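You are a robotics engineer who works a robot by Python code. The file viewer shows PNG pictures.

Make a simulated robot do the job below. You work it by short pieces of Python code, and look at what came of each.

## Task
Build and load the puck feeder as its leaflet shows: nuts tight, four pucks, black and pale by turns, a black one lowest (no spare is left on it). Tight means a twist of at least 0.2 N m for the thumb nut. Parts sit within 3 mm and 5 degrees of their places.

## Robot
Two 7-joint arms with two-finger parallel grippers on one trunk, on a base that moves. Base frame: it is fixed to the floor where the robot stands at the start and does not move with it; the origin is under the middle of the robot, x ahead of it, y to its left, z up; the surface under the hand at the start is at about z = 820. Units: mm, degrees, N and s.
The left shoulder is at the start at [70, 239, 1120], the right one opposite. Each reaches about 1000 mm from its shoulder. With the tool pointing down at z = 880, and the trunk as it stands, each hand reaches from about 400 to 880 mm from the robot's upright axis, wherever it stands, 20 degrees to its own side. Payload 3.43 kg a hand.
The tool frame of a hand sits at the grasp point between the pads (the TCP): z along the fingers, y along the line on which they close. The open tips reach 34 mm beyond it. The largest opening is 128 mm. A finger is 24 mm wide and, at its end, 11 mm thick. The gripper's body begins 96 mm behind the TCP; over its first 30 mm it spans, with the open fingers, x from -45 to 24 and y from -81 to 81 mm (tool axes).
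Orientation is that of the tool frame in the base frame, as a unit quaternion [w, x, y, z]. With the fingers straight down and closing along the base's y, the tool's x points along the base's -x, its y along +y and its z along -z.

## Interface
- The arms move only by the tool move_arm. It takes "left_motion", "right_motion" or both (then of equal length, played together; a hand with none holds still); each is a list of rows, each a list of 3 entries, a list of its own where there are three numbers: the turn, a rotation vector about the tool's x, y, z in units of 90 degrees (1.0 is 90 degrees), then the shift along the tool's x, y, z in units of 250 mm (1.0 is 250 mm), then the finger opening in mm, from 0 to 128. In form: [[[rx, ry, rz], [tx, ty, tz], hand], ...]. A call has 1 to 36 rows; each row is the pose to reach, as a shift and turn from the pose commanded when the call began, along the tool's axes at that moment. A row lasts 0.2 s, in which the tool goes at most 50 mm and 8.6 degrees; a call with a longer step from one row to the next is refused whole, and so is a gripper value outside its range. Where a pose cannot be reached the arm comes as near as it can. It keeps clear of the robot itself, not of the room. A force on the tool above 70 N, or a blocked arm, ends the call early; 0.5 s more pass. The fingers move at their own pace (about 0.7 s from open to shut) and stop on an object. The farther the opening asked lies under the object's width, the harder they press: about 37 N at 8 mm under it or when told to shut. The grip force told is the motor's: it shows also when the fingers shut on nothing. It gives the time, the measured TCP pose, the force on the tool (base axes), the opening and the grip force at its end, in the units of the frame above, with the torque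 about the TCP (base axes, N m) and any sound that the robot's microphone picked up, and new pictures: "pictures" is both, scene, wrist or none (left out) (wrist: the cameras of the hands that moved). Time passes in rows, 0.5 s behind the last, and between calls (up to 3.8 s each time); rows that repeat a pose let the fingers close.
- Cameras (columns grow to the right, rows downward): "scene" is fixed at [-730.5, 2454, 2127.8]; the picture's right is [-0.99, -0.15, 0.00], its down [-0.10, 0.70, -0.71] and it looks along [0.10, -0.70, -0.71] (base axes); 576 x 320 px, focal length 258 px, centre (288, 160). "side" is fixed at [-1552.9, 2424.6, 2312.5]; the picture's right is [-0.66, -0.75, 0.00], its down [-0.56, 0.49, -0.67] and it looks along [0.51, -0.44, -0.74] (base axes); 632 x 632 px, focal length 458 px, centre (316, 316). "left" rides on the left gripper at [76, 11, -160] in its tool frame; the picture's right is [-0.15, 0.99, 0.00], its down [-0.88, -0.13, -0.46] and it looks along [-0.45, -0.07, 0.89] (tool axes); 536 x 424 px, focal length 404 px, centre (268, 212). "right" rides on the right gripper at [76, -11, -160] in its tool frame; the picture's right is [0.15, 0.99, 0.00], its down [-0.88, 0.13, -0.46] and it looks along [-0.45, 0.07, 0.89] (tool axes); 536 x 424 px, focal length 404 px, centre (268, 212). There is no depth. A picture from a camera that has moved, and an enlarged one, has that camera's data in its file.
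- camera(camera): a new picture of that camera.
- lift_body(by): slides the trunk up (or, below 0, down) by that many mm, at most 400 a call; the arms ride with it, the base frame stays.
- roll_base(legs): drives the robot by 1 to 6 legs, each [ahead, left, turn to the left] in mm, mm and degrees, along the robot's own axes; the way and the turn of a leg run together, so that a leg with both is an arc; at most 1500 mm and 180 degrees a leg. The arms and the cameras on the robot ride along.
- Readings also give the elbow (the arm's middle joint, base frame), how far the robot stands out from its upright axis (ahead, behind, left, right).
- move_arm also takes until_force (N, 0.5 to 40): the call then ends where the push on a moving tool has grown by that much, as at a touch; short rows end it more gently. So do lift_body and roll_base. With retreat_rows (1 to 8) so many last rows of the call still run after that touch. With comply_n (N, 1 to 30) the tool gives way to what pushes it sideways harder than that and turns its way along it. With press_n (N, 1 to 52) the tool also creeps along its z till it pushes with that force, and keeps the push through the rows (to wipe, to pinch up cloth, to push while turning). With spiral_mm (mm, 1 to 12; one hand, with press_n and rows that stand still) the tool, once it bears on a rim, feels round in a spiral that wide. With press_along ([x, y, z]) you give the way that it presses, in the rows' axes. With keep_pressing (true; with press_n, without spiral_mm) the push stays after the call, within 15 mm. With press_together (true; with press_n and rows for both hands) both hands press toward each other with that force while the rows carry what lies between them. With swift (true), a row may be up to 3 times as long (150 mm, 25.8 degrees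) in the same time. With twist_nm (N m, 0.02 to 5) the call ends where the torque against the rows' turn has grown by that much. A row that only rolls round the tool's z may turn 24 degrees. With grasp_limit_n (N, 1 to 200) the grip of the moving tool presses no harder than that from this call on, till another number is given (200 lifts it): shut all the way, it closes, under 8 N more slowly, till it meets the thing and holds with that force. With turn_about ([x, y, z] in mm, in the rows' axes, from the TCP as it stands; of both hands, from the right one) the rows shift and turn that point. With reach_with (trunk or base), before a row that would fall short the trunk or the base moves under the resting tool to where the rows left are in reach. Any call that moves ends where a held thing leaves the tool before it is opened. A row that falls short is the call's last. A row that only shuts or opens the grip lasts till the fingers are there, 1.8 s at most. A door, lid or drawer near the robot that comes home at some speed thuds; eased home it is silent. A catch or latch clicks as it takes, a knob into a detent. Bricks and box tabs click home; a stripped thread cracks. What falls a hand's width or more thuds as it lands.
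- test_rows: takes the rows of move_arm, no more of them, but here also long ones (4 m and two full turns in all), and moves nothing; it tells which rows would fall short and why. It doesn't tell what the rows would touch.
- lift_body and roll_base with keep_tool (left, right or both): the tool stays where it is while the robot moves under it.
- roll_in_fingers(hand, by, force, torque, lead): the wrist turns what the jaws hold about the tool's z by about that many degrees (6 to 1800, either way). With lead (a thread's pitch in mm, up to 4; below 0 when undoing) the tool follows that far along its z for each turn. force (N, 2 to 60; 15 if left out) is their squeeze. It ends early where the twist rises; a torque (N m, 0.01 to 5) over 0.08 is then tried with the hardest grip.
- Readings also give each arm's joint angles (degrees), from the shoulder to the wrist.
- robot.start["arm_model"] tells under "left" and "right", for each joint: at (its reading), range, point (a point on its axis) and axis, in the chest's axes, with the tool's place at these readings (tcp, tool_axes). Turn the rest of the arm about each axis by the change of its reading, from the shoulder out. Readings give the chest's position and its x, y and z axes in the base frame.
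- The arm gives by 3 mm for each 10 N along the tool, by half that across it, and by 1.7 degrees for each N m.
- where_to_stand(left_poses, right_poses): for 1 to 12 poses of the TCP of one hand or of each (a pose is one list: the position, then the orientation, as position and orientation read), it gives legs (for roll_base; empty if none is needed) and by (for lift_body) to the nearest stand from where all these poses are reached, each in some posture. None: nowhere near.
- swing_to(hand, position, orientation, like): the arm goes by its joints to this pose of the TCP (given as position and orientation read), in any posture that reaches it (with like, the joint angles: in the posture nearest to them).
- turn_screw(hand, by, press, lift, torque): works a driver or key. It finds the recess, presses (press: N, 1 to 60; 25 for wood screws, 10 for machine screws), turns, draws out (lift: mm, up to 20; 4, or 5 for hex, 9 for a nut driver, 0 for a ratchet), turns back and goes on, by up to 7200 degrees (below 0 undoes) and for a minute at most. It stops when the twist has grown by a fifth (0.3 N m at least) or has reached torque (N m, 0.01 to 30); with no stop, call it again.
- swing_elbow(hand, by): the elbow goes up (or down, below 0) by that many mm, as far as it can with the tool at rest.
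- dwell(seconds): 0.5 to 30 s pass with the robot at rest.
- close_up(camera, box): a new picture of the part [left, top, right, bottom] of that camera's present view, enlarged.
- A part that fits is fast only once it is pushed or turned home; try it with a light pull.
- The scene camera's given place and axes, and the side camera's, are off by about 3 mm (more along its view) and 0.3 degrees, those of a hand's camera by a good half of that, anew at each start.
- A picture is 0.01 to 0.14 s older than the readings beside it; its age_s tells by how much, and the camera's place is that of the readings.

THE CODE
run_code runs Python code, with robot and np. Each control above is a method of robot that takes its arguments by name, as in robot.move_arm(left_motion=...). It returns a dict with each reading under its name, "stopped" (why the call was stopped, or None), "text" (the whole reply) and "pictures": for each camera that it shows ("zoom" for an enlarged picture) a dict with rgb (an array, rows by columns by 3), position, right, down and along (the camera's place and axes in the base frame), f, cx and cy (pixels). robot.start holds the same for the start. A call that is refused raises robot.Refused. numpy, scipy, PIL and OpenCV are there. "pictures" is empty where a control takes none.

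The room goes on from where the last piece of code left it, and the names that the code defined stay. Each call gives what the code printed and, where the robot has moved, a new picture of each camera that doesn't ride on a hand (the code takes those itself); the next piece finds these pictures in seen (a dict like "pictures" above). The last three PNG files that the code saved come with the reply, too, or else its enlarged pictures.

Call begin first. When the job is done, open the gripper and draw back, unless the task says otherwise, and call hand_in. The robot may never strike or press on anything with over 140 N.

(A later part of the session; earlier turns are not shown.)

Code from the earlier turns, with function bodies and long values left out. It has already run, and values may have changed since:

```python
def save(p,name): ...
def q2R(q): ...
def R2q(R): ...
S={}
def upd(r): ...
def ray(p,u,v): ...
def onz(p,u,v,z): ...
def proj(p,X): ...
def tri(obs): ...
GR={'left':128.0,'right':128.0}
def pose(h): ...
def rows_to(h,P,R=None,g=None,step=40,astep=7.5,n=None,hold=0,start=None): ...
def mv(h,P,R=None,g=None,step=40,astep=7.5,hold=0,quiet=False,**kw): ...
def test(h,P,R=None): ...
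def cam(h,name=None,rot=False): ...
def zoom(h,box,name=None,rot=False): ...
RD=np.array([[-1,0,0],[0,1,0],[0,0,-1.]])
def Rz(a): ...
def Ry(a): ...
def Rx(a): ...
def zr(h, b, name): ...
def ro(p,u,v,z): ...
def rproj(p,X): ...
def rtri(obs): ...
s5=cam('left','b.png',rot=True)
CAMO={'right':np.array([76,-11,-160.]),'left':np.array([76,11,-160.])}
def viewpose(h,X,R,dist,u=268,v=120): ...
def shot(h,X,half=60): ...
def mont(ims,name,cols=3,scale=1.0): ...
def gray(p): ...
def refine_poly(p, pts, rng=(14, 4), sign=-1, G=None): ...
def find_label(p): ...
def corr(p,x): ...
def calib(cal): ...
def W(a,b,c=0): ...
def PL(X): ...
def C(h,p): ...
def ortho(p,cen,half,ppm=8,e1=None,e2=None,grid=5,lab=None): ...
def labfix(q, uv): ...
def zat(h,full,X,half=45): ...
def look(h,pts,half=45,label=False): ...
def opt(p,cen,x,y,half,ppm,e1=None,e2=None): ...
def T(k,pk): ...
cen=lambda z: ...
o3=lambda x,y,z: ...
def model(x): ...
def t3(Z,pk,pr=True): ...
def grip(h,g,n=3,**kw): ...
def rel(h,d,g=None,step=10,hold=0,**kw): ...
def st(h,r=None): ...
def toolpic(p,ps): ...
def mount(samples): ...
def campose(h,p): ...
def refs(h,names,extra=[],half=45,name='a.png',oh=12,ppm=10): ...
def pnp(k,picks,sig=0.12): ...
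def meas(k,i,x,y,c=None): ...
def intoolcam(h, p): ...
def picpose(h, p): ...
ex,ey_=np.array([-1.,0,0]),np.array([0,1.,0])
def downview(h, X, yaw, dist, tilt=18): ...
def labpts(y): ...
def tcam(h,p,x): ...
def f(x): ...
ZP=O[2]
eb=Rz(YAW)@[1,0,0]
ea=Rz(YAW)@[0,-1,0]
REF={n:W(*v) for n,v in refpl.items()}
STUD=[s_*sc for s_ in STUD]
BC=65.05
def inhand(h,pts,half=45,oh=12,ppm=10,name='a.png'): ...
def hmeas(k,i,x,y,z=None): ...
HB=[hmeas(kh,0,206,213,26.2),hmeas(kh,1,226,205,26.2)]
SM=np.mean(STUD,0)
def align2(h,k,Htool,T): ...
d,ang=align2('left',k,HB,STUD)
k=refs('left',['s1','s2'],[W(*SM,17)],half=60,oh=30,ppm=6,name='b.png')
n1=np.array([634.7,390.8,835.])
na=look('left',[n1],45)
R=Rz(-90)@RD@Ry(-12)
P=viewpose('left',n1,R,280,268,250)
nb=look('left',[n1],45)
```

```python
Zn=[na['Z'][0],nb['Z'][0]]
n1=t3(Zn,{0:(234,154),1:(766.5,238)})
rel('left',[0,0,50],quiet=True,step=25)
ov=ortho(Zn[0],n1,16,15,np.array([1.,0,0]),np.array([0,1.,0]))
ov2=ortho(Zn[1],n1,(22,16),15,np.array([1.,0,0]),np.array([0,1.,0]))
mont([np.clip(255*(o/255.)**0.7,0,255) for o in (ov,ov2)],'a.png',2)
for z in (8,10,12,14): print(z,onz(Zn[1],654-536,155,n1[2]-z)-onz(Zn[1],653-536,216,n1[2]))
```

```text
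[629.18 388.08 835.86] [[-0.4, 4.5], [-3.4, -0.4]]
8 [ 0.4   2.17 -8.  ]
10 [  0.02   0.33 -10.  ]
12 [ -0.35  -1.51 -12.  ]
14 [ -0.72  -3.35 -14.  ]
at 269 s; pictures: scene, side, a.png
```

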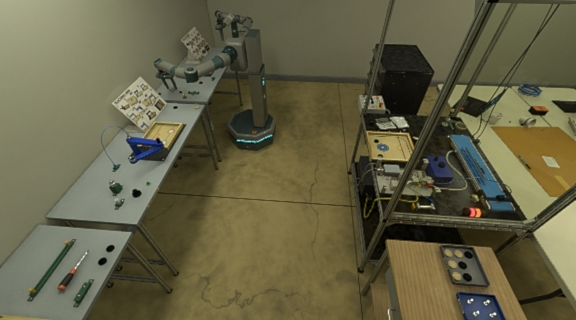

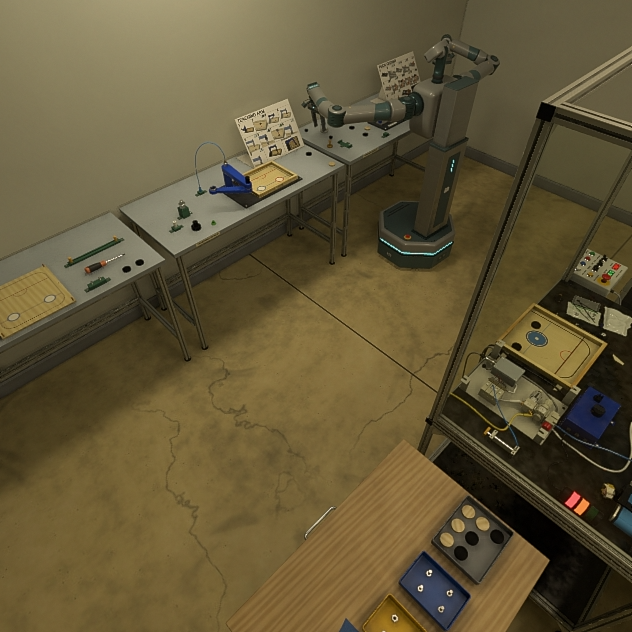

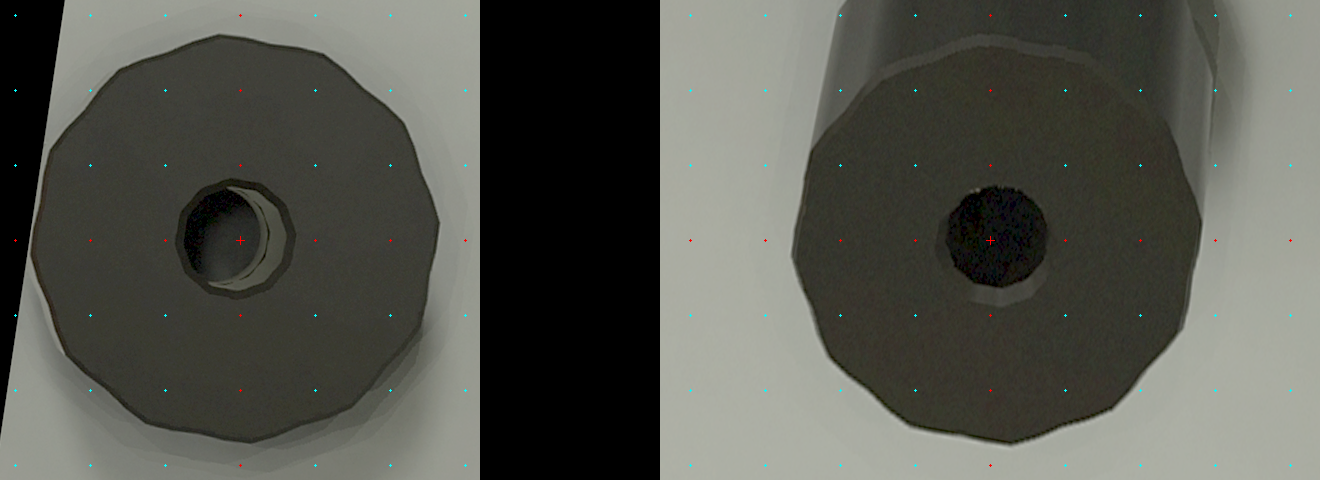

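```python
Rn=Rz(-10.5)@RD
mv('left',[n1[0],n1[1],935],Rn,g=42,quiet=True)
mv('left',[n1[0],n1[1],878],Rn,step=12,hold=2)
def hover_meas(h,ztop,oh=18,ppm=12,name='a.png',half=55,xy=(0,0)):
    full=cam(h); z=(campose(h,full)[0][2]+pose(h)[0][2])/2-ztop
    t=intoolcam(h,full); X=np.array([xy[0],xy[1],z]); zz=intoolcam(h,zat(h,t,X,half))
    o=ortho(zz,X,oh,ppm,ex,ey_); mont([full['rgb'],np.clip(255*(o/255.)**0.7,0,255)],name,2); print('z in tool',z)
    return dict(Z=[zz],pts=[X],oh=oh,ppm=ppm,F=t)
kh=hover_meas('left',836)
```

```text
t=272.8 left p=[629.7 389.  878. ] pl=[-447.4  169.8   45.8] z=[-0.002, 0.0] yaw=-10.8 F=[0.4, 0.3, 0.2] M=[-0.02, 0.01, 0.01] w=42.3 gf=0.1 {'left_mean force': [0.25, -0.25, -0.45]}
z in tool 41.686655439984406
at 273 s; pictures: scene, side, a.png
```

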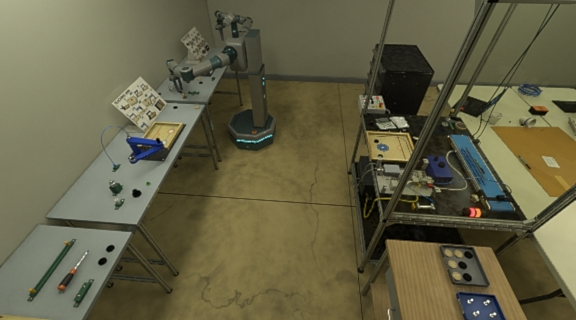

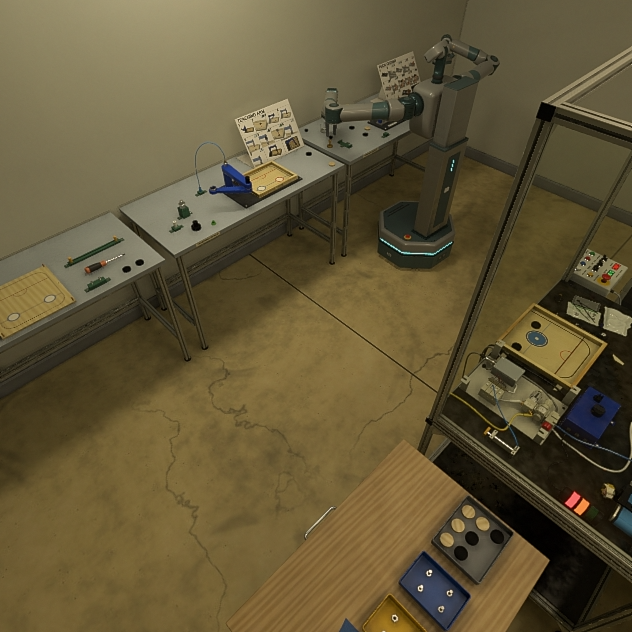

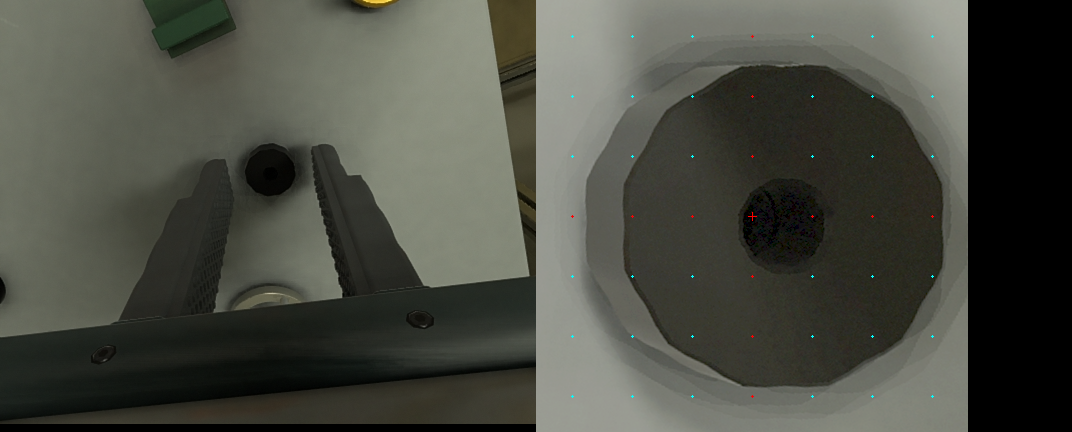

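```python
def relt(h,d,rz=0,g=None,step=10,hold=0,astep=15,**kw):
    # pure relative move in tool axes
    d=np.array(d,float); n=max(1,int(np.ceil(np.linalg.norm(d)/step)),int(np.ceil(abs(rz)/astep)))
    if g is not None: GR[h]=float(g)
    rows=[[[0,0,rz*i/n/90],(d*i/n/250).tolist(),GR[h]] for i in range(1,n+1)]; rows+=[rows[-1]]*hold
    r=upd(robot.move_arm(**{h+'_motion':rows},**kw)); st(h,r); return r
relt('left',[-2.0,-0.8,18],step=5,hold=1)
grip('left',0,3,grasp_limit_n=12)
kh=hover_meas('left',836,name='b.png')
grip('left',38,3)
relt('left',[0,0,0],rz=-90,hold=2)
grip('left',0,4,grasp_limit_n=20)
kh=hover_meas('left',836)
```

```text
t=274.1 left p=[630.8 387.1 860.1] pl=[-445.5  170.8   27.9] z=[-0.002, 0.0] yaw=-10.8 F=[0.8, -0.4, 0.1] M=[0.01, 0.03, -0.02] w=42.3 gf=0.0
t=276.1 left p=[630.9 387.2 860.1] pl=[-445.6  170.9   27.9] z=[0.0, 0.0] yaw=-10.9 F=[-0.6, 0.6, -0.4] M=[-0.01, 0.04, -0.02] w=25.6 gf=11.1 {'left_mean force': [-0.03, -0.08, -0.1]}
z in tool 23.688159095601804
t=277.0 left p=[630.9 387.1 860.4] pl=[-445.5  170.9   28.2] z=[-0.002, -0.004] yaw=-10.9 F=[0.7, 0.4, 0.4] M=[0.03, -0.01, 0.01] w=37.7 gf=0.1 {'left_mean force': [0.21, -0.26, -0.06]}
t=278.8 left p=[630.9 387.6 859.9] pl=[-446.   170.9   27.7] z=[-0.002, -0.001] yaw=79.1 F=[0.5, 0.2, 0.1] M=[-0.04, 0.01, 0.0] w=37.7 gf=0.1 {'left_mean force': [-0.01, 0.39, -0.2]}
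t=280.4 left p=[630.  388.  861.3] pl=[-446.4  170.    29.1] z=[-0.002, -0.001] yaw=79.1 F=[-0.8, 0.0, -0.2] M=[0.0, -0.02, -0.03] w=25.4 gf=18.5 {'left_mean force': [-0.01, 0.05, -0.26]}
z in tool 25.035896500661238
at 280 s; pictures: scene, side, b.png, a.png
```

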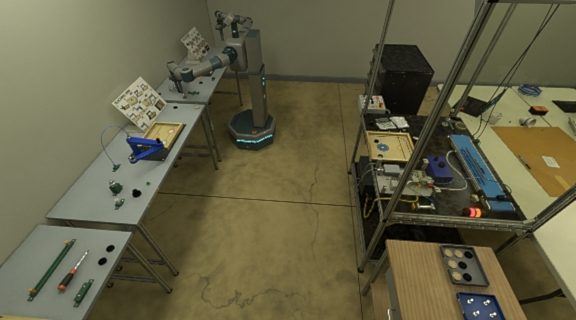

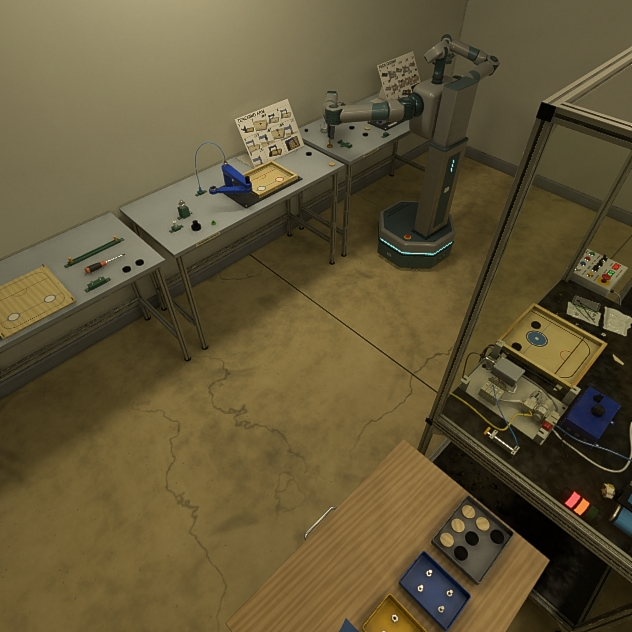

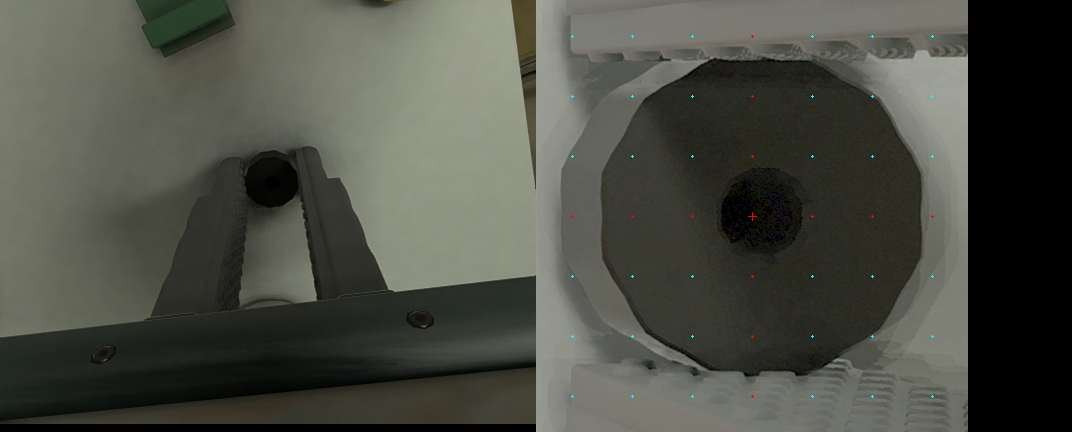

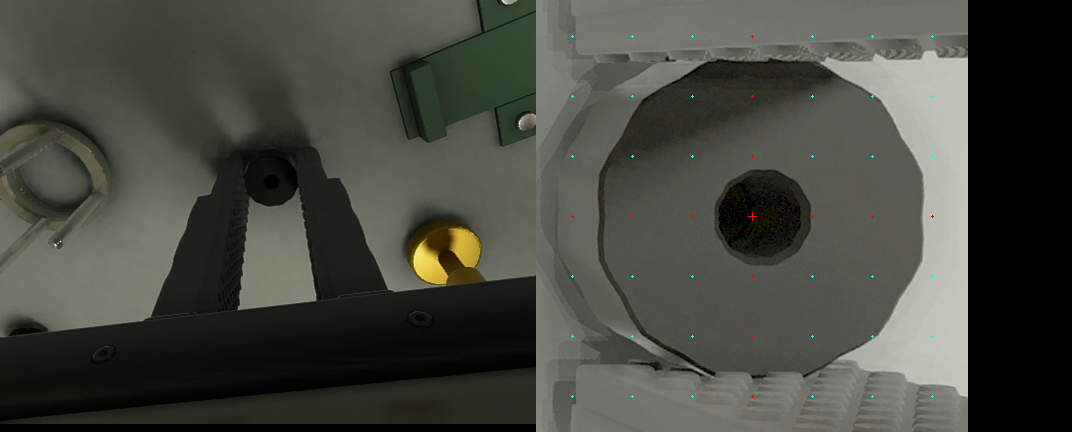

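```python
rel('left',[0,0,120],step=20,quiet=True)
RN=Rz(70)@RD
mv('left',W(*STUD[0],140),RN,step=30,quiet=True)
mv('left',W(*STUD[0],76),RN,step=12,hold=2); print(S["left joints allow a turn about the tool's z of"])
k=refs('left',['l0','l1','l2','d2','s2'],[]); save(k['F'],'b.png')
```

```text
t=289.0 left p=[ 493.6 -201.8  907.7] pl=[134.6   0.1  75.5] z=[0.002, 0.001] yaw=69.9 F=[0.6, 0.3, -0.3] M=[0.02, -0.03, 0.02] w=25.4 gf=18.2 {'left_mean force': [-0.13, 0.02, -0.53]}
[350.0, 0.0]
at 289 s; pictures: scene, side, a.png, b.png
```

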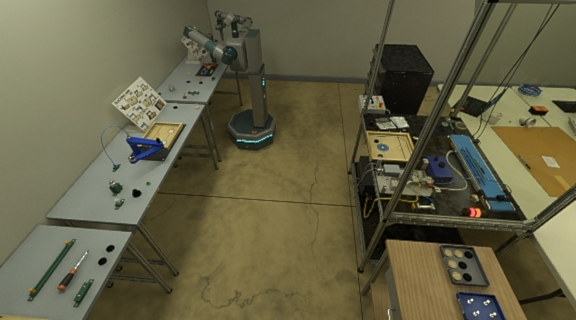

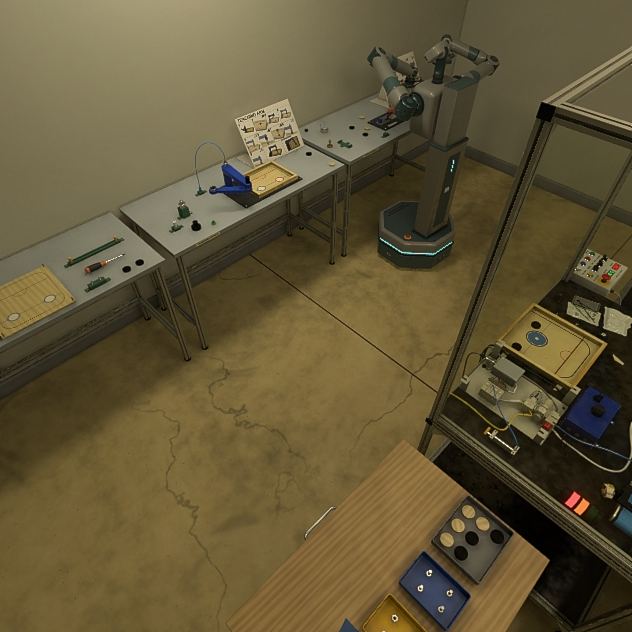

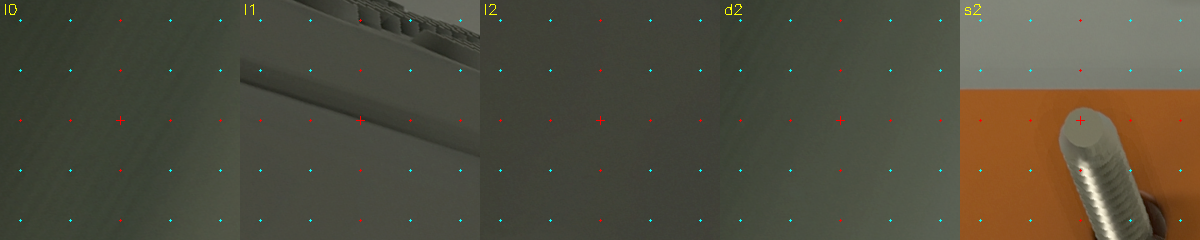

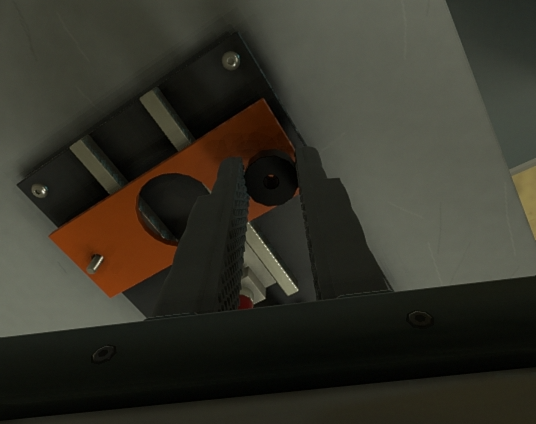

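```python
BRC=np.array([135.7,65.5])
REF.update(k1=W(BRC[0]+29,BRC[1]-80,17),k2=W(BRC[0]+29,BRC[1]+80,17),k3=W(BRC[0]-29,BRC[1]+80,17),k0=W(BRC[0]-29,BRC[1]-80,17),c3=W(188.7,BC-74.3,2),c4=W(188.7,BC+74.3,2))
k=refs('left',['k1','k2','c3','c4','s2'],[])
```

```text
at 289 s; pictures: a.png
```

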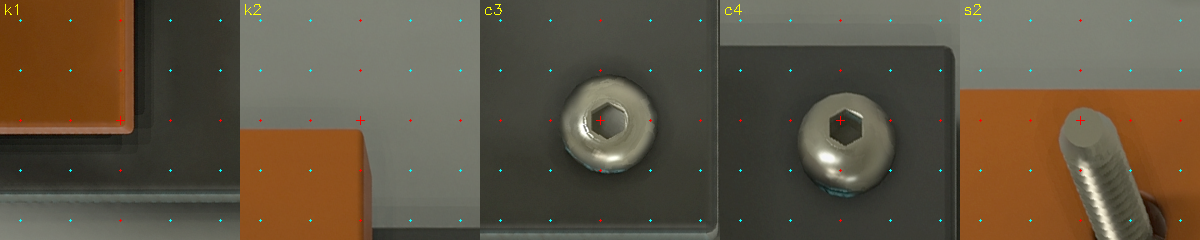

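```python
pnp(k,{0:(133,133),1:(123,129),2:(129,124),4:(123,129)},sig=0.3)
Pp,Rp=picpose('left',corr(k['F'],k['fix'])); nb_=PL(Pp+Rp@[0,0,40.5]); print(nb_,Rp[:,2]*100)
d=STUD[0]-nb_[:2]
rel('left',ea*d[0]+eb*d[1],hold=1)
r=rel('left',[0,0,-16],step=1,until_force=3)
r=upd(robot.dwell(seconds=0.6)); st('left',r)
```

```text
fix [-0.21  0.85  0.46 -0.06 -0.05  0.16] res [-0.17  0.6  -0.11 -0.1   0.32 -0.2  -0.06 -0.18]
[134.09  -0.58  34.07] [   0.01    0.34 -100.  ]
t=289.9 left p=[ 493.5 -203.8  907.1] pl=[136.6  -0.1  74.9] z=[0.002, 0.001] yaw=69.9 F=[0.0, -0.1, -0.3] M=[0.0, 0.01, -0.01] w=25.4 gf=18.4
t=293.9 left p=[ 494.6 -202.7  893.7] pl=[135.6   1.1  61.5] z=[0.004, 0.001] yaw=69.9 F=[2.0, 1.1, 0.0] M=[0.03, -0.1, -0.02] w=25.4 gf=18.0 STOP:stopped in row 17 (left hand): the force on the tool changed by as much as was asked; the commanded pose now lies on the row's line, as far along as the tool got
t=294.5 left p=[ 494.6 -202.7  893.7] pl=[135.6   1.1  61.5] z=[0.004, 0.001] yaw=69.9 F=[3.7, 1.0, 0.4] M=[0.02, -0.14, -0.02] w=25.4 gf=17.8 {'left_mean force': [1.95, 0.97, 0.08]}
at 295 s; pictures: scene, side
```

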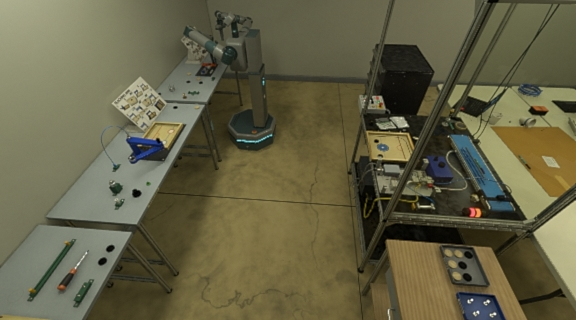

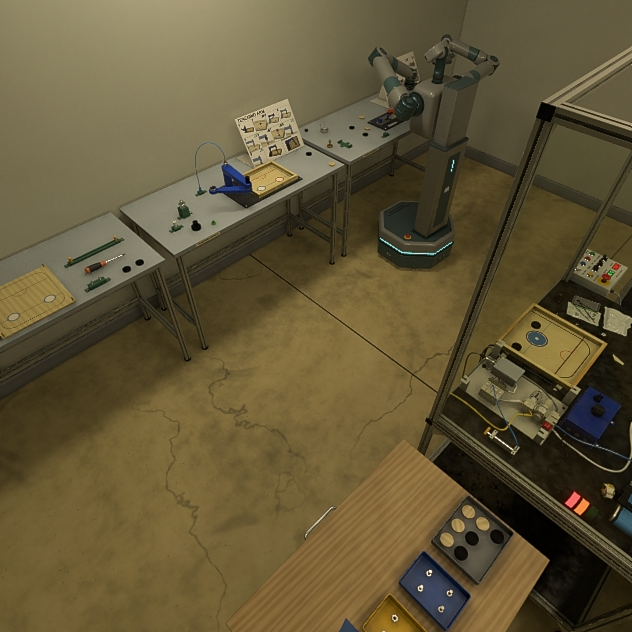

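```python
rel('left',[0.35,0.15,0],hold=3)
kh=hover_meas('left',pose('left')[0][2]-22.3,name='b.png')
r=relt('left',[0,0,0],rz=300,astep=15,press_n=4,twist_nm=0.15)
r=upd(robot.dwell(seconds=0.6)); st('left',r)
kh=hover_meas('left',pose('left')[0][2]-22.3)
```

```text
t=295.4 left p=[ 494.6 -202.7  893.7] pl=[135.6   1.1  61.5] z=[0.003, 0.002] yaw=69.9 F=[1.0, -0.1, 0.8] M=[0.0, -0.07, 0.0] w=25.4 gf=18.4 {'left_mean force': [1.44, 0.61, -0.3]}
z in tool 21.89071726491909
t=300.1 left p=[ 493.5 -203.3  892.1] pl=[136.1  -0.1  59.9] z=[0.001, 0.002] yaw=129.9 F=[-0.3, 1.4, 4.4] M=[0.0, 0.0, 0.02] w=25.4 gf=18.7
t=300.7 left p=[ 493.5 -203.3  892.1] pl=[136.1  -0.1  59.9] z=[0.002, 0.004] yaw=129.9 F=[-0.8, 2.3, 4.1] M=[0.04, 0.0, 0.05] w=25.4 gf=18.1 {'left_mean force': [-0.22, 0.86, 4.55]}
z in tool 22.357204833278388
at 301 s; pictures: scene, side, b.png, a.png
```

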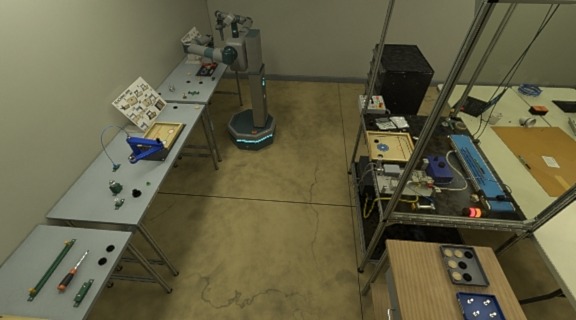

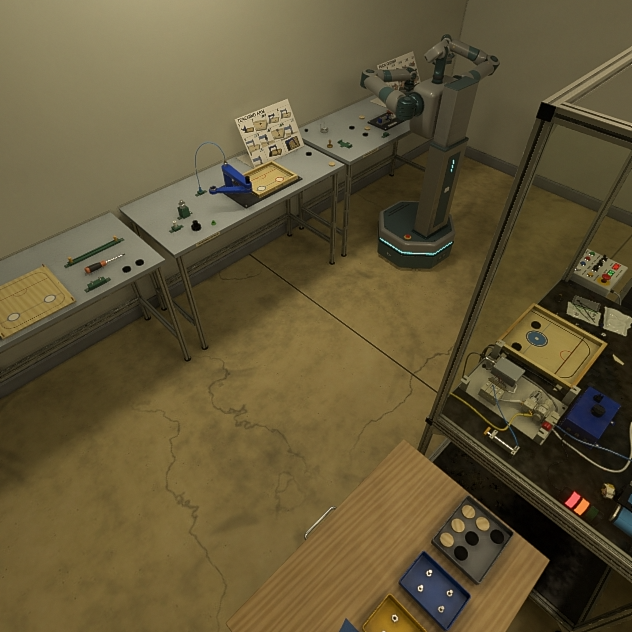

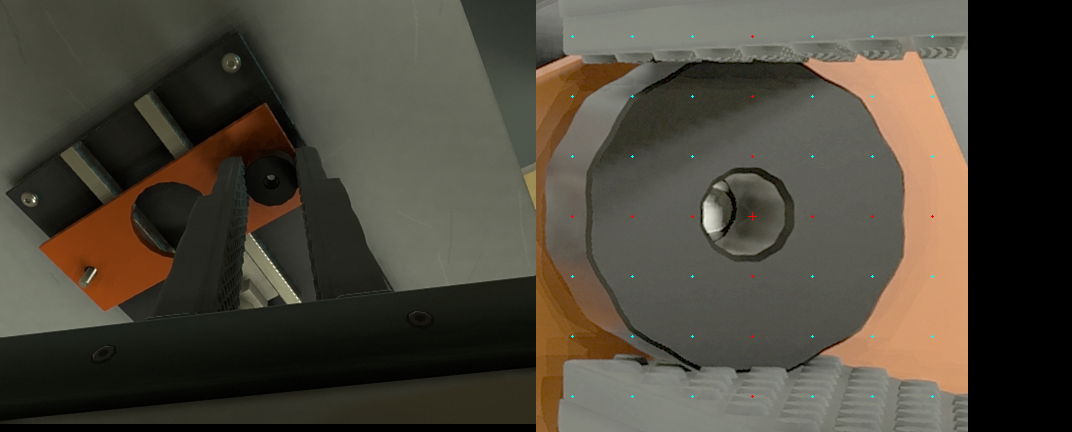

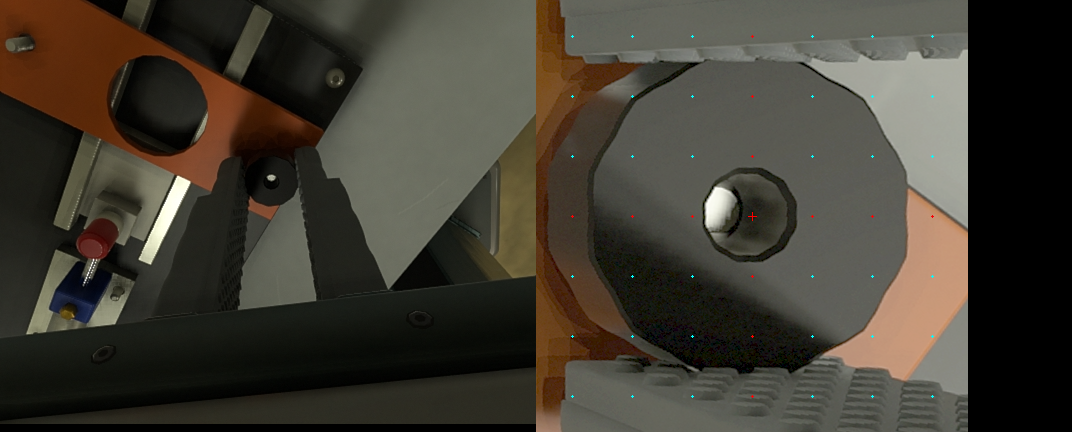

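```python
grip('left',0,2,grasp_limit_n=200)
rel('left',[0,0,1.0],hold=1)
r=upd(robot.roll_in_fingers(hand='left',by=1500,force=15,torque=0.35,lead=1.0)); print(r['text'])
GR['left']=S['left_width']
kh=hover_meas('left',ZP+35)
```

```text
t=301.1 left p=[ 493.6 -203.3  892.1] pl=[136.1   0.   59.9] z=[-0.001, 0.003] yaw=129.8 F=[-0.4, 0.9, 4.8] M=[0.08, 0.0, 0.05] w=25.2 gf=35.8 {'left_mean force': [-0.28, 1.54, 4.39]}
t=301.6 left p=[ 493.6 -203.3  892.1] pl=[136.1   0.   59.9] z=[-0.001, 0.003] yaw=129.8 F=[-0.6, 1.7, 2.0] M=[0.02, -0.03, -0.01] w=25.2 gf=35.5
time: 367.1
left_position: [493.1, -203.0, 889.9]
left_orientation: [-0.006, 0.765, -0.644, 0.004]
left_force: [0.1, 0.2, 0.2]
left_mean force: [-0.22, 0.26, 0.1]
left_moment: [0.0, 0.04, -0.01]
left_width: 39.7
left_gripper_force: 0.1
left_joint angles: [84.1, -10.8, -85.8, 98.3, 84.1, -96.5, -151.6]
left_elbow: [561.1, 128.7, 1098.1]
right_position: [471.9, -500.9, 1037.0]
right_orientation: [0.004, 0.171, 0.985, 0.004]
right_force: [0.6, 0.1, -0.8]
right_mean force: [0.1, -0.11, -0.04]
right_moment: [0.02, 0.02, 0.0]
right_width: 0.0
right_gripper_force: 27.6
right_joint angles: [118.2, 87.6, -94.5, 122.8, -76.0, 108.4, -122.8]
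right_elbow: [196.9, -667.7, 1158.1]
trunk travel left (down, up): [-617.0, 323.0]
robot x, y, heading: [81.6, -1.7, 0.0]
stands out: [558.0, 299.0, 306.0, 742.0]
chest position: [83.9, -4.1, 1136.3]
chest axes: [[1.0, -0.0002, -0.0031], [0.0002, 1.0, 0.0028], [0.0031, -0.0028, 1.0]]
fingers rolled: 1110.0
strokes: 7
z in tool 22.839789998562196
at 367 s; pictures: scene, side, a.png
```

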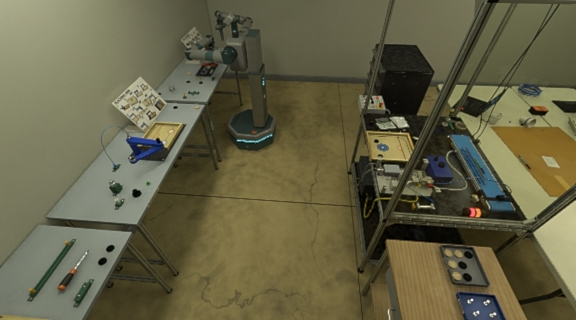

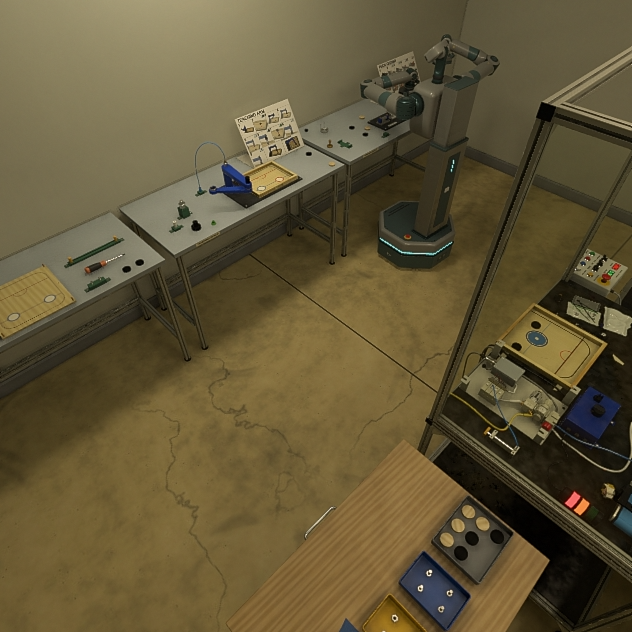

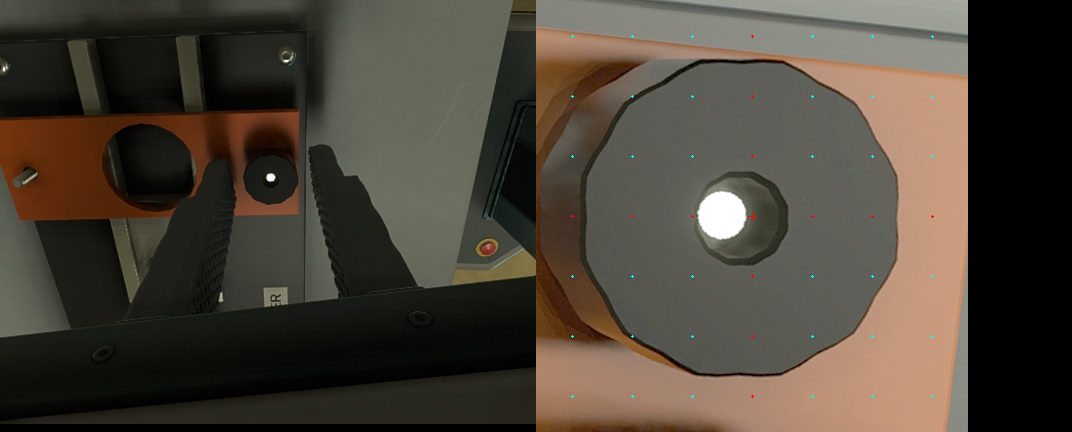

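```python
print(r['stopped'])
grip('left',39.7,1)
relt('left',[0,0,0],rz=-240,astep=20,hold=1)
grip('left',0,3)
r=relt('left',[0,0,0.3],rz=140,astep=4,twist_nm=0.25)
r=upd(robot.dwell(seconds=0.6)); st('left',r)
```

```text
None
t=367.4 left p=[ 493.1 -203.   889.9] pl=[135.8  -0.4  57.7] z=[0.014, 0.004] yaw=99.8 F=[0.1, 0.0, -0.8] M=[-0.01, 0.02, -0.02] w=39.7 gf=0.0 {'left_mean force': [0.16, 0.03, -0.14]}
t=370.6 left p=[ 494.  -200.5  889.4] pl=[133.4   0.6  57.2] z=[0.011, 0.004] yaw=-19.9 F=[0.5, -0.5, 0.0] M=[0.0, -0.03, 0.01] w=39.7 gf=0.1
t=371.6 left p=[ 493.6 -203.1  890.5] pl=[135.9   0.1  58.3] z=[0.013, 0.002] yaw=-20.0 F=[-0.3, -2.9, -0.5] M=[-0.06, -0.01, -0.01] w=25.3 gf=37.4 {'left_mean force': [-0.1, -1.92, 0.16]}
t=376.9 left p=[ 493.9 -202.9  890.4] pl=[135.8   0.4  58.2] z=[0.014, 0.001] yaw=-108.5 F=[0.1, 0.2, -0.1] M=[-0.04, -0.14, -0.2] w=25.3 gf=37.1 STOP:stopped in row 23 (left hand): the torque grew by the amount asked; the commanded pose is now the measured one
t=377.5 left p=[ 493.9 -202.9  890.4] pl=[135.8   0.4  58.2] z=[0.013, 0.002] yaw=-108.2 F=[-0.3, 0.7, -0.2] M=[-0.01, -0.06, -0.08] w=25.3 gf=37.1 {'left_mean force': [0.53, -0.18, 0.3]}
at 377 s; pictures: scene, side
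```

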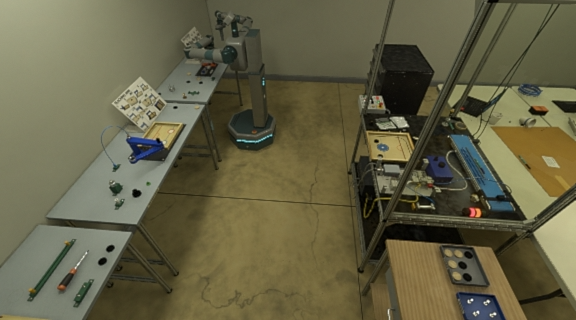

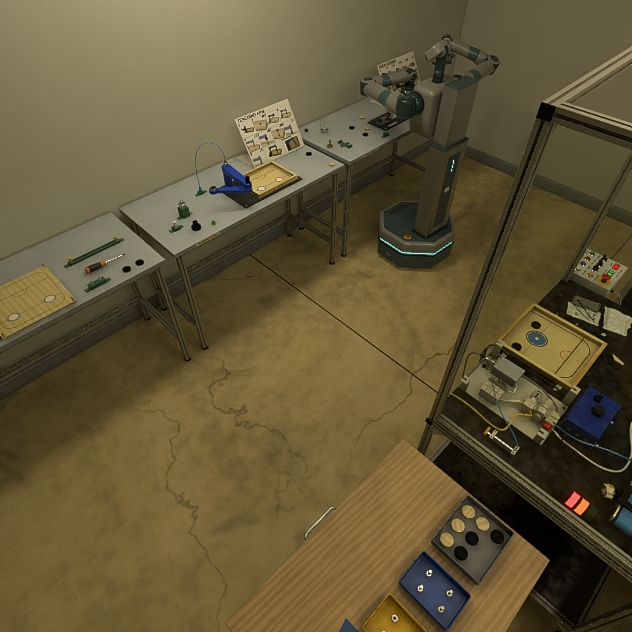

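```python
def tighten(h,target=0.35,maxdeg=60):
    tot=0
    while tot<maxdeg:
        m=S[h+'_moment'][2]; stp=2.0 if m<0.2 else 1.0
        r=upd(robot.move_arm(**{h+'_motion':[[[0,0,stp/90],[0,0,0],0]]*2})); tot+=stp
        R=pose(h)[1]; print(tot,round(np.degrees(np.arctan2(-R[1,0],-R[0,0])),1),S[h+'_moment'],S[h+'_force'],S[h+'_width'],[ (k_,r[k_]) for k_ in r if 'sound' in k_ or 'hear' in k_],r['stopped'])
        if S[h+'_moment'][2]>=target or r['stopped']: break
tighten('left')
r=upd(robot.dwell(seconds=1)); st('left',r)
kh=hover_meas('left',ZP+35)
```

```text
2.0 -109.4 [-0.03, -0.11, 0.23] [0.4, 0.6, -0.6] 25.3 [] None
3.0 -110.5 [-0.02, -0.02, 0.24] [0.1, 1.1, -0.2] 25.3 [] None
4.0 -111.3 [-0.01, -0.02, 0.25] [0.2, 0.1, -0.1] 25.3 [] None
5.0 -112.4 [-0.02, -0.06, 0.28] [0.7, 1.0, 0.0] 25.3 [] None
6.0 -113.5 [-0.05, 0.04, 0.25] [-0.2, -0.1, -0.5] 25.3 [] None
7.0 -114.6 [-0.04, -0.02, 0.23] [0.2, 1.5, -0.1] 25.3 [] None
8.0 -115.5 [-0.05, -0.11, 0.21] [-0.2, 0.5, 0.5] 25.3 [] None
9.0 -116.4 [-0.02, -0.12, 0.22] [0.3, 0.4, -0.3] 25.3 [] None
10.0 -117.5 [-0.07, -0.02, 0.28] [1.4, 1.0, 0.4] 25.3 [] None
11.0 -118.4 [-0.07, -0.13, 0.26] [1.4, 0.9, 0.1] 25.3 [] None
12.0 -119.8 [-0.04, -0.05, 0.26] [-1.5, 0.7, 0.0] 25.3 [] None
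13.0 -120.4 [-0.06, -0.07, 0.27] [0.3, -1.0, 1.1] 25.3 [] None
14.0 -121.4 [-0.18, -0.08, 0.24] [0.0, -0.4, 0.1] 25.3 [] None
15.0 -122.5 [-0.07, -0.03, 0.3] [0.6, -0.1, 0.1] 25.3 [] None
16.0 -123.8 [0.02, 0.09, 0.26] [1.9, -3.1, 0.2] 25.3 [] None
17.0 -124.5 [0.0, 0.07, 0.27] [1.7, -3.2, -0.5] 25.3 [] None
18.0 -125.5 [-0.03, 0.17, 0.26] [1.4, -0.6, 0.7] 25.3 [] None
19.0 -126.5 [-0.01, 0.06, 0.25] [1.3, -3.2, 1.0] 25.3 [] None
20.0 -127.3 [0.0, 0.06, 0.28] [0.9, -1.5, 0.5] 25.3 [] None
21.0 -128.6 [0.01, -0.01, 0.3] [1.0, 0.3, -0.3] 25.3 [] None
22.0 -129.3 [0.04, 0.02, 0.22] [0.1, 0.9, 1.0] 25.3 [] None
23.0 -130.3 [0.02, 0.01, 0.28] [0.0, 0.6, 0.4] 25.3 [] None
24.0 -131.5 [-0.04, -0.02, 0.33] [1.1, 1.8, -0.2] 25.3 [] None
25.0 -132.5 [-0.02, -0.01, 0.25] [0.2, 0.5, 0.3] 25.3 [] None
26.0 -133.7 [0.05, 0.12, 0.24] [1.2, -3.5, 0.2] 25.3 [] None
27.0 -134.2 [0.03, 0.02, 0.24] [0.7, -2.3, 0.3] 25.3 [] None
28.0 -135.6 [-0.07, -0.09, 0.22] [2.4, -3.3, 0.5] 25.3 [] None
29.0 -136.1 [0.04, -0.04, 0.29] [1.8, -4.4, 0.0] 25.3 [] None
30.0 -137.2 [0.0, 0.03, 0.31] [2.4, -3.1, 0.5] 25.3 [] None
31.0 -138.3 [0.0, 0.15, 0.33] [2.2, -2.9, 0.1] 25.3 [] None
32.0 -139.4 [0.01, -0.07, 0.25] [2.0, -4.2, 0.4] 25.3 [] None
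33.0 -140.2 [-0.01, 0.01, 0.32] [1.5, -3.2, -0.5] 25.3 [] None
34.0 -141.4 [0.0, 0.04, 0.3] [1.9, -2.2, 0.1] 25.3 [] None
35.0 -142.2 [0.01, 0.16, 0.33] [1.5, -3.5, 0.1] 25.3 [] None
36.0 -143.3 [-0.11, -0.07, 0.27] [0.7, -1.9, 0.1] 25.3 [] None
37.0 -144.4 [0.06, 0.1, 0.32] [0.8, -1.3, 0.0] 25.3 [] None
38.0 -145.3 [0.01, -0.03, 0.35] [0.2, 0.5, -1.2] 25.3 [] None
t=399.2 left p=[ 493.3 -202.   890.8] pl=[134.8  -0.2  58.6] z=[0.011, -0.003] yaw=-145.8 F=[0.3, 0.5, 0.1] M=[-0.07, 0.02, 0.12] w=25.3 gf=36.3 {'left_mean force': [0.45, 0.34, 0.18]}
z in tool 23.098696625451566
at 399 s; pictures: scene, side, a.png
```

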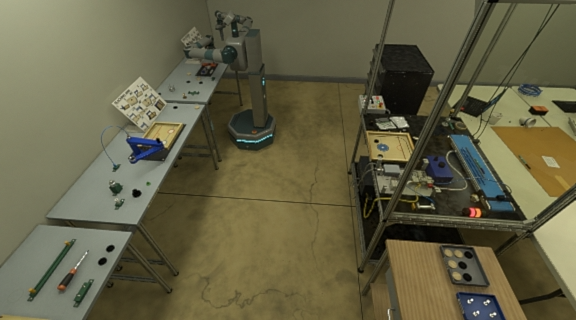

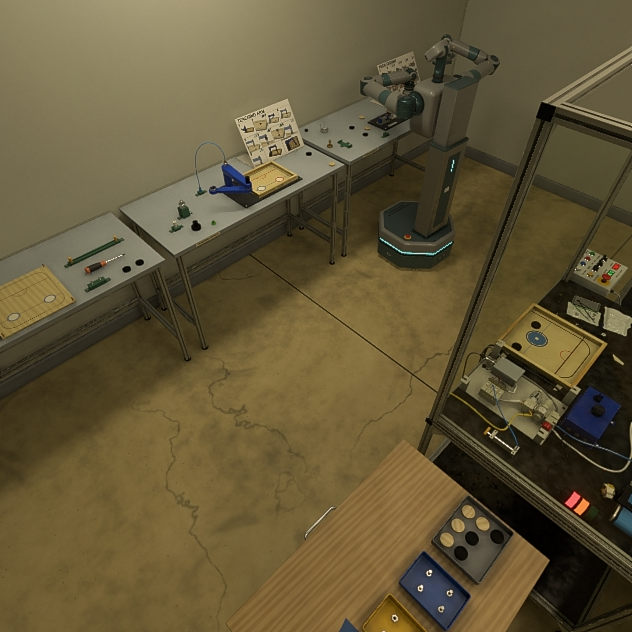

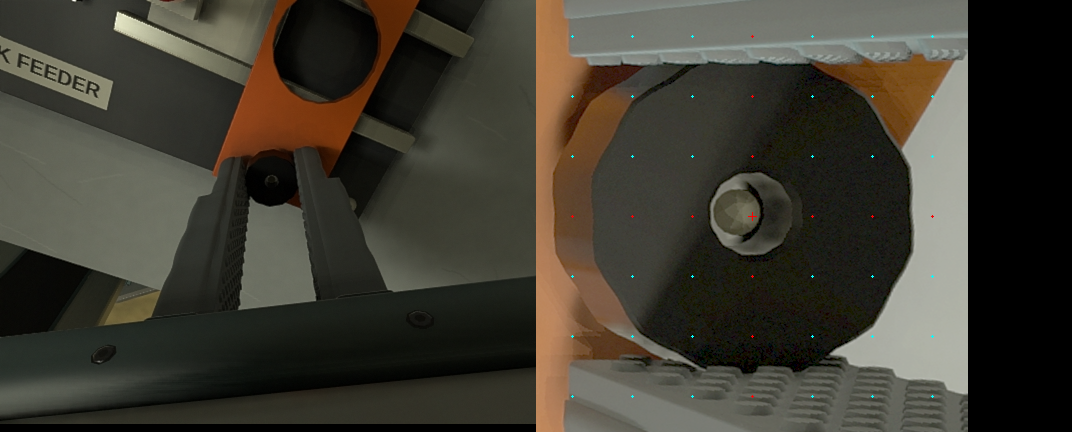

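```python
def turnread(h,deg,n):
    ms=[]
    for i in range(n):
        r=upd(robot.move_arm(**{h+'_motion':[[[0,0,deg/90],[0,0,0],0]]*2})); ms.append(S[h+'_moment'][2])
        ex={k_:r[k_] for k_ in r if k_ not in robot.start and 'mean' not in k_ and 'allow' not in k_}
        if ex or r['stopped']: print(ex,r['stopped'])
        if np.mean(ms[-3:])>0.42: break
    print(ms); st(h)
    return ms
turnread('left',2,14)
grip('left',40,3)
rel('left',[0,0,60],step=12)
```

```text
[0.29, 0.34, 0.36, 0.35, 0.33, 0.37, 0.31, 0.36, 0.32, 0.35, 0.31, 0.34, 0.35, 0.34]
t=407.9 left p=[ 493.4 -202.1  890.8] pl=[134.9  -0.1  58.6] z=[0.008, -0.004] yaw=-173.0 F=[1.0, -0.9, 0.7] M=[-0.24, -0.04, 0.34] w=25.4 gf=36.9
t=408.9 left p=[ 493.3 -201.5  890.7] pl=[134.3  -0.2  58.5] z=[0.016, -0.001] yaw=-174.3 F=[0.1, -1.0, -0.1] M=[-0.01, 0.02, 0.03] w=39.9 gf=0.1 {'left_mean force': [0.02, 0.04, 0.06]}
t=410.6 left p=[ 493.9 -202.3  949.8] pl=[135.2   0.4 117.6] z=[0.016, -0.001] yaw=-174.3 F=[0.0, 0.5, 0.2] M=[0.01, -0.04, 0.02] w=39.9 gf=0.1
at 411 s; pictures: scene, side
```

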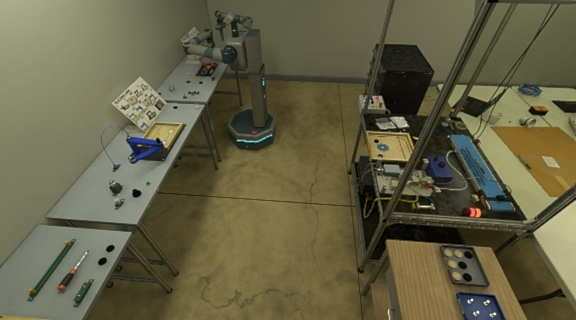

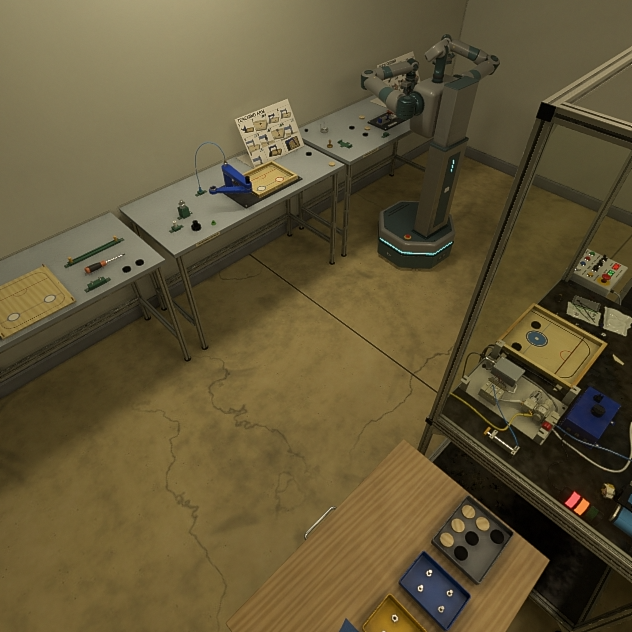

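```python
kh=hover_meas('left',ZP+35,name='b.png')
mv('left',W(60,30,170),Rz(-80)@RD,quiet=True)
mv('left',[620,300,1000],RD,quiet=True)
Rv=Rz(93)@RD@Ry(-42)
P=viewpose('right',W(135,30,22),Rv,300,268,200); print(P,Rv[:,2],P+Rv@CAMO['right'])
test('right',P,Rv)
```

```text
z in tool 82.68256884189748
[ 538.14 -312.11  902.54] [-0.04  0.67 -0.74] [ 557.68 -474.85  970.59]
right hand would fall short: row 8, 9, 10, 11, 12, 13, 14, 15, 16 (row 8: joint 7 at its end (1 is at the shoulder); short by 11.0 mm and 5.0 degrees; another posture of the arm reaches the last pose; with reach_with the robot looks for a place from which the rows are in reach)
at 417 s; pictures: scene, side, b.png
```

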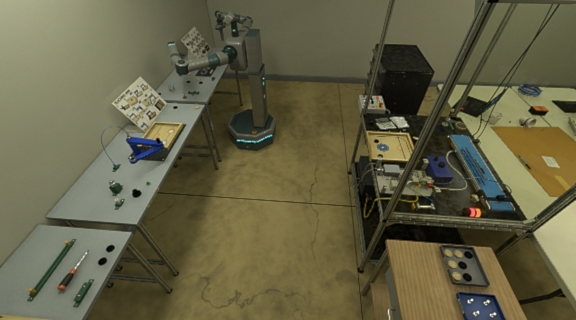

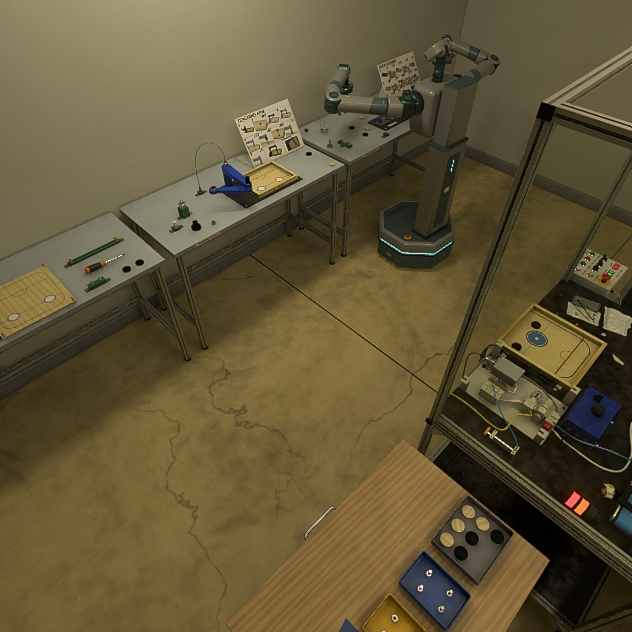

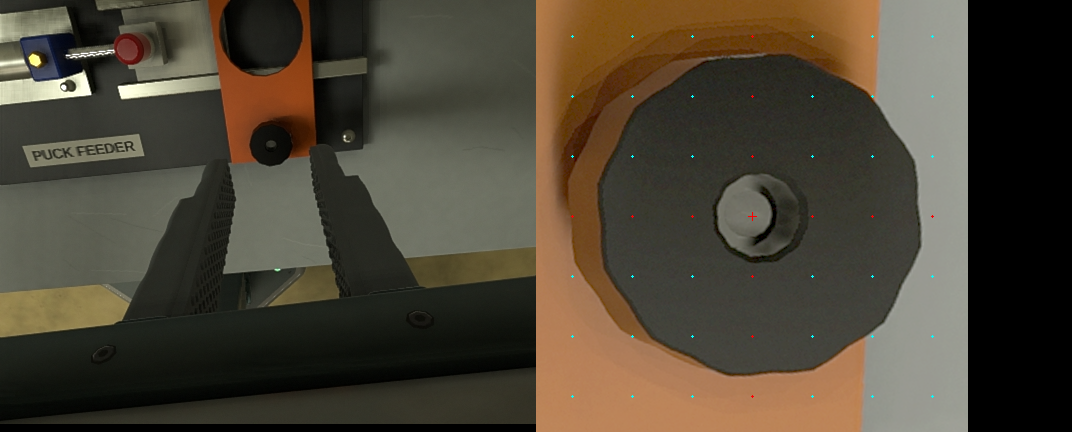

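```python
n2=np.array([815,449,838.])
mv('left',[760,445,960],RD,g=44,hold=2)
nc=look('left',[n2],50)
mont([nc['F']['rgb'],np.clip(255*(ortho(nc['Z'][0],n2,22,10,np.array([1.,0,0]),np.array([0,1.,0]))/255.)**0.7,0,255)],'a.png',2)
print(ro(s5,141,173,820),ro(s5,420,127,820))
```

```text
t=419.3 left p=[762.1 444.2 960.8] pl=[-495.   305.1  128.6] z=[0.002, 0.002] yaw=-0.0 F=[0.4, -0.1, -0.8] M=[0.01, 0.02, 0.0] w=44.1 gf=0.0 {'left_mean force': [0.33, 0.34, 0.08]}
[887.99 532.35 820.  ] [905.52 154.86 820.  ]
at 419 s; pictures: scene, side, a.png
```

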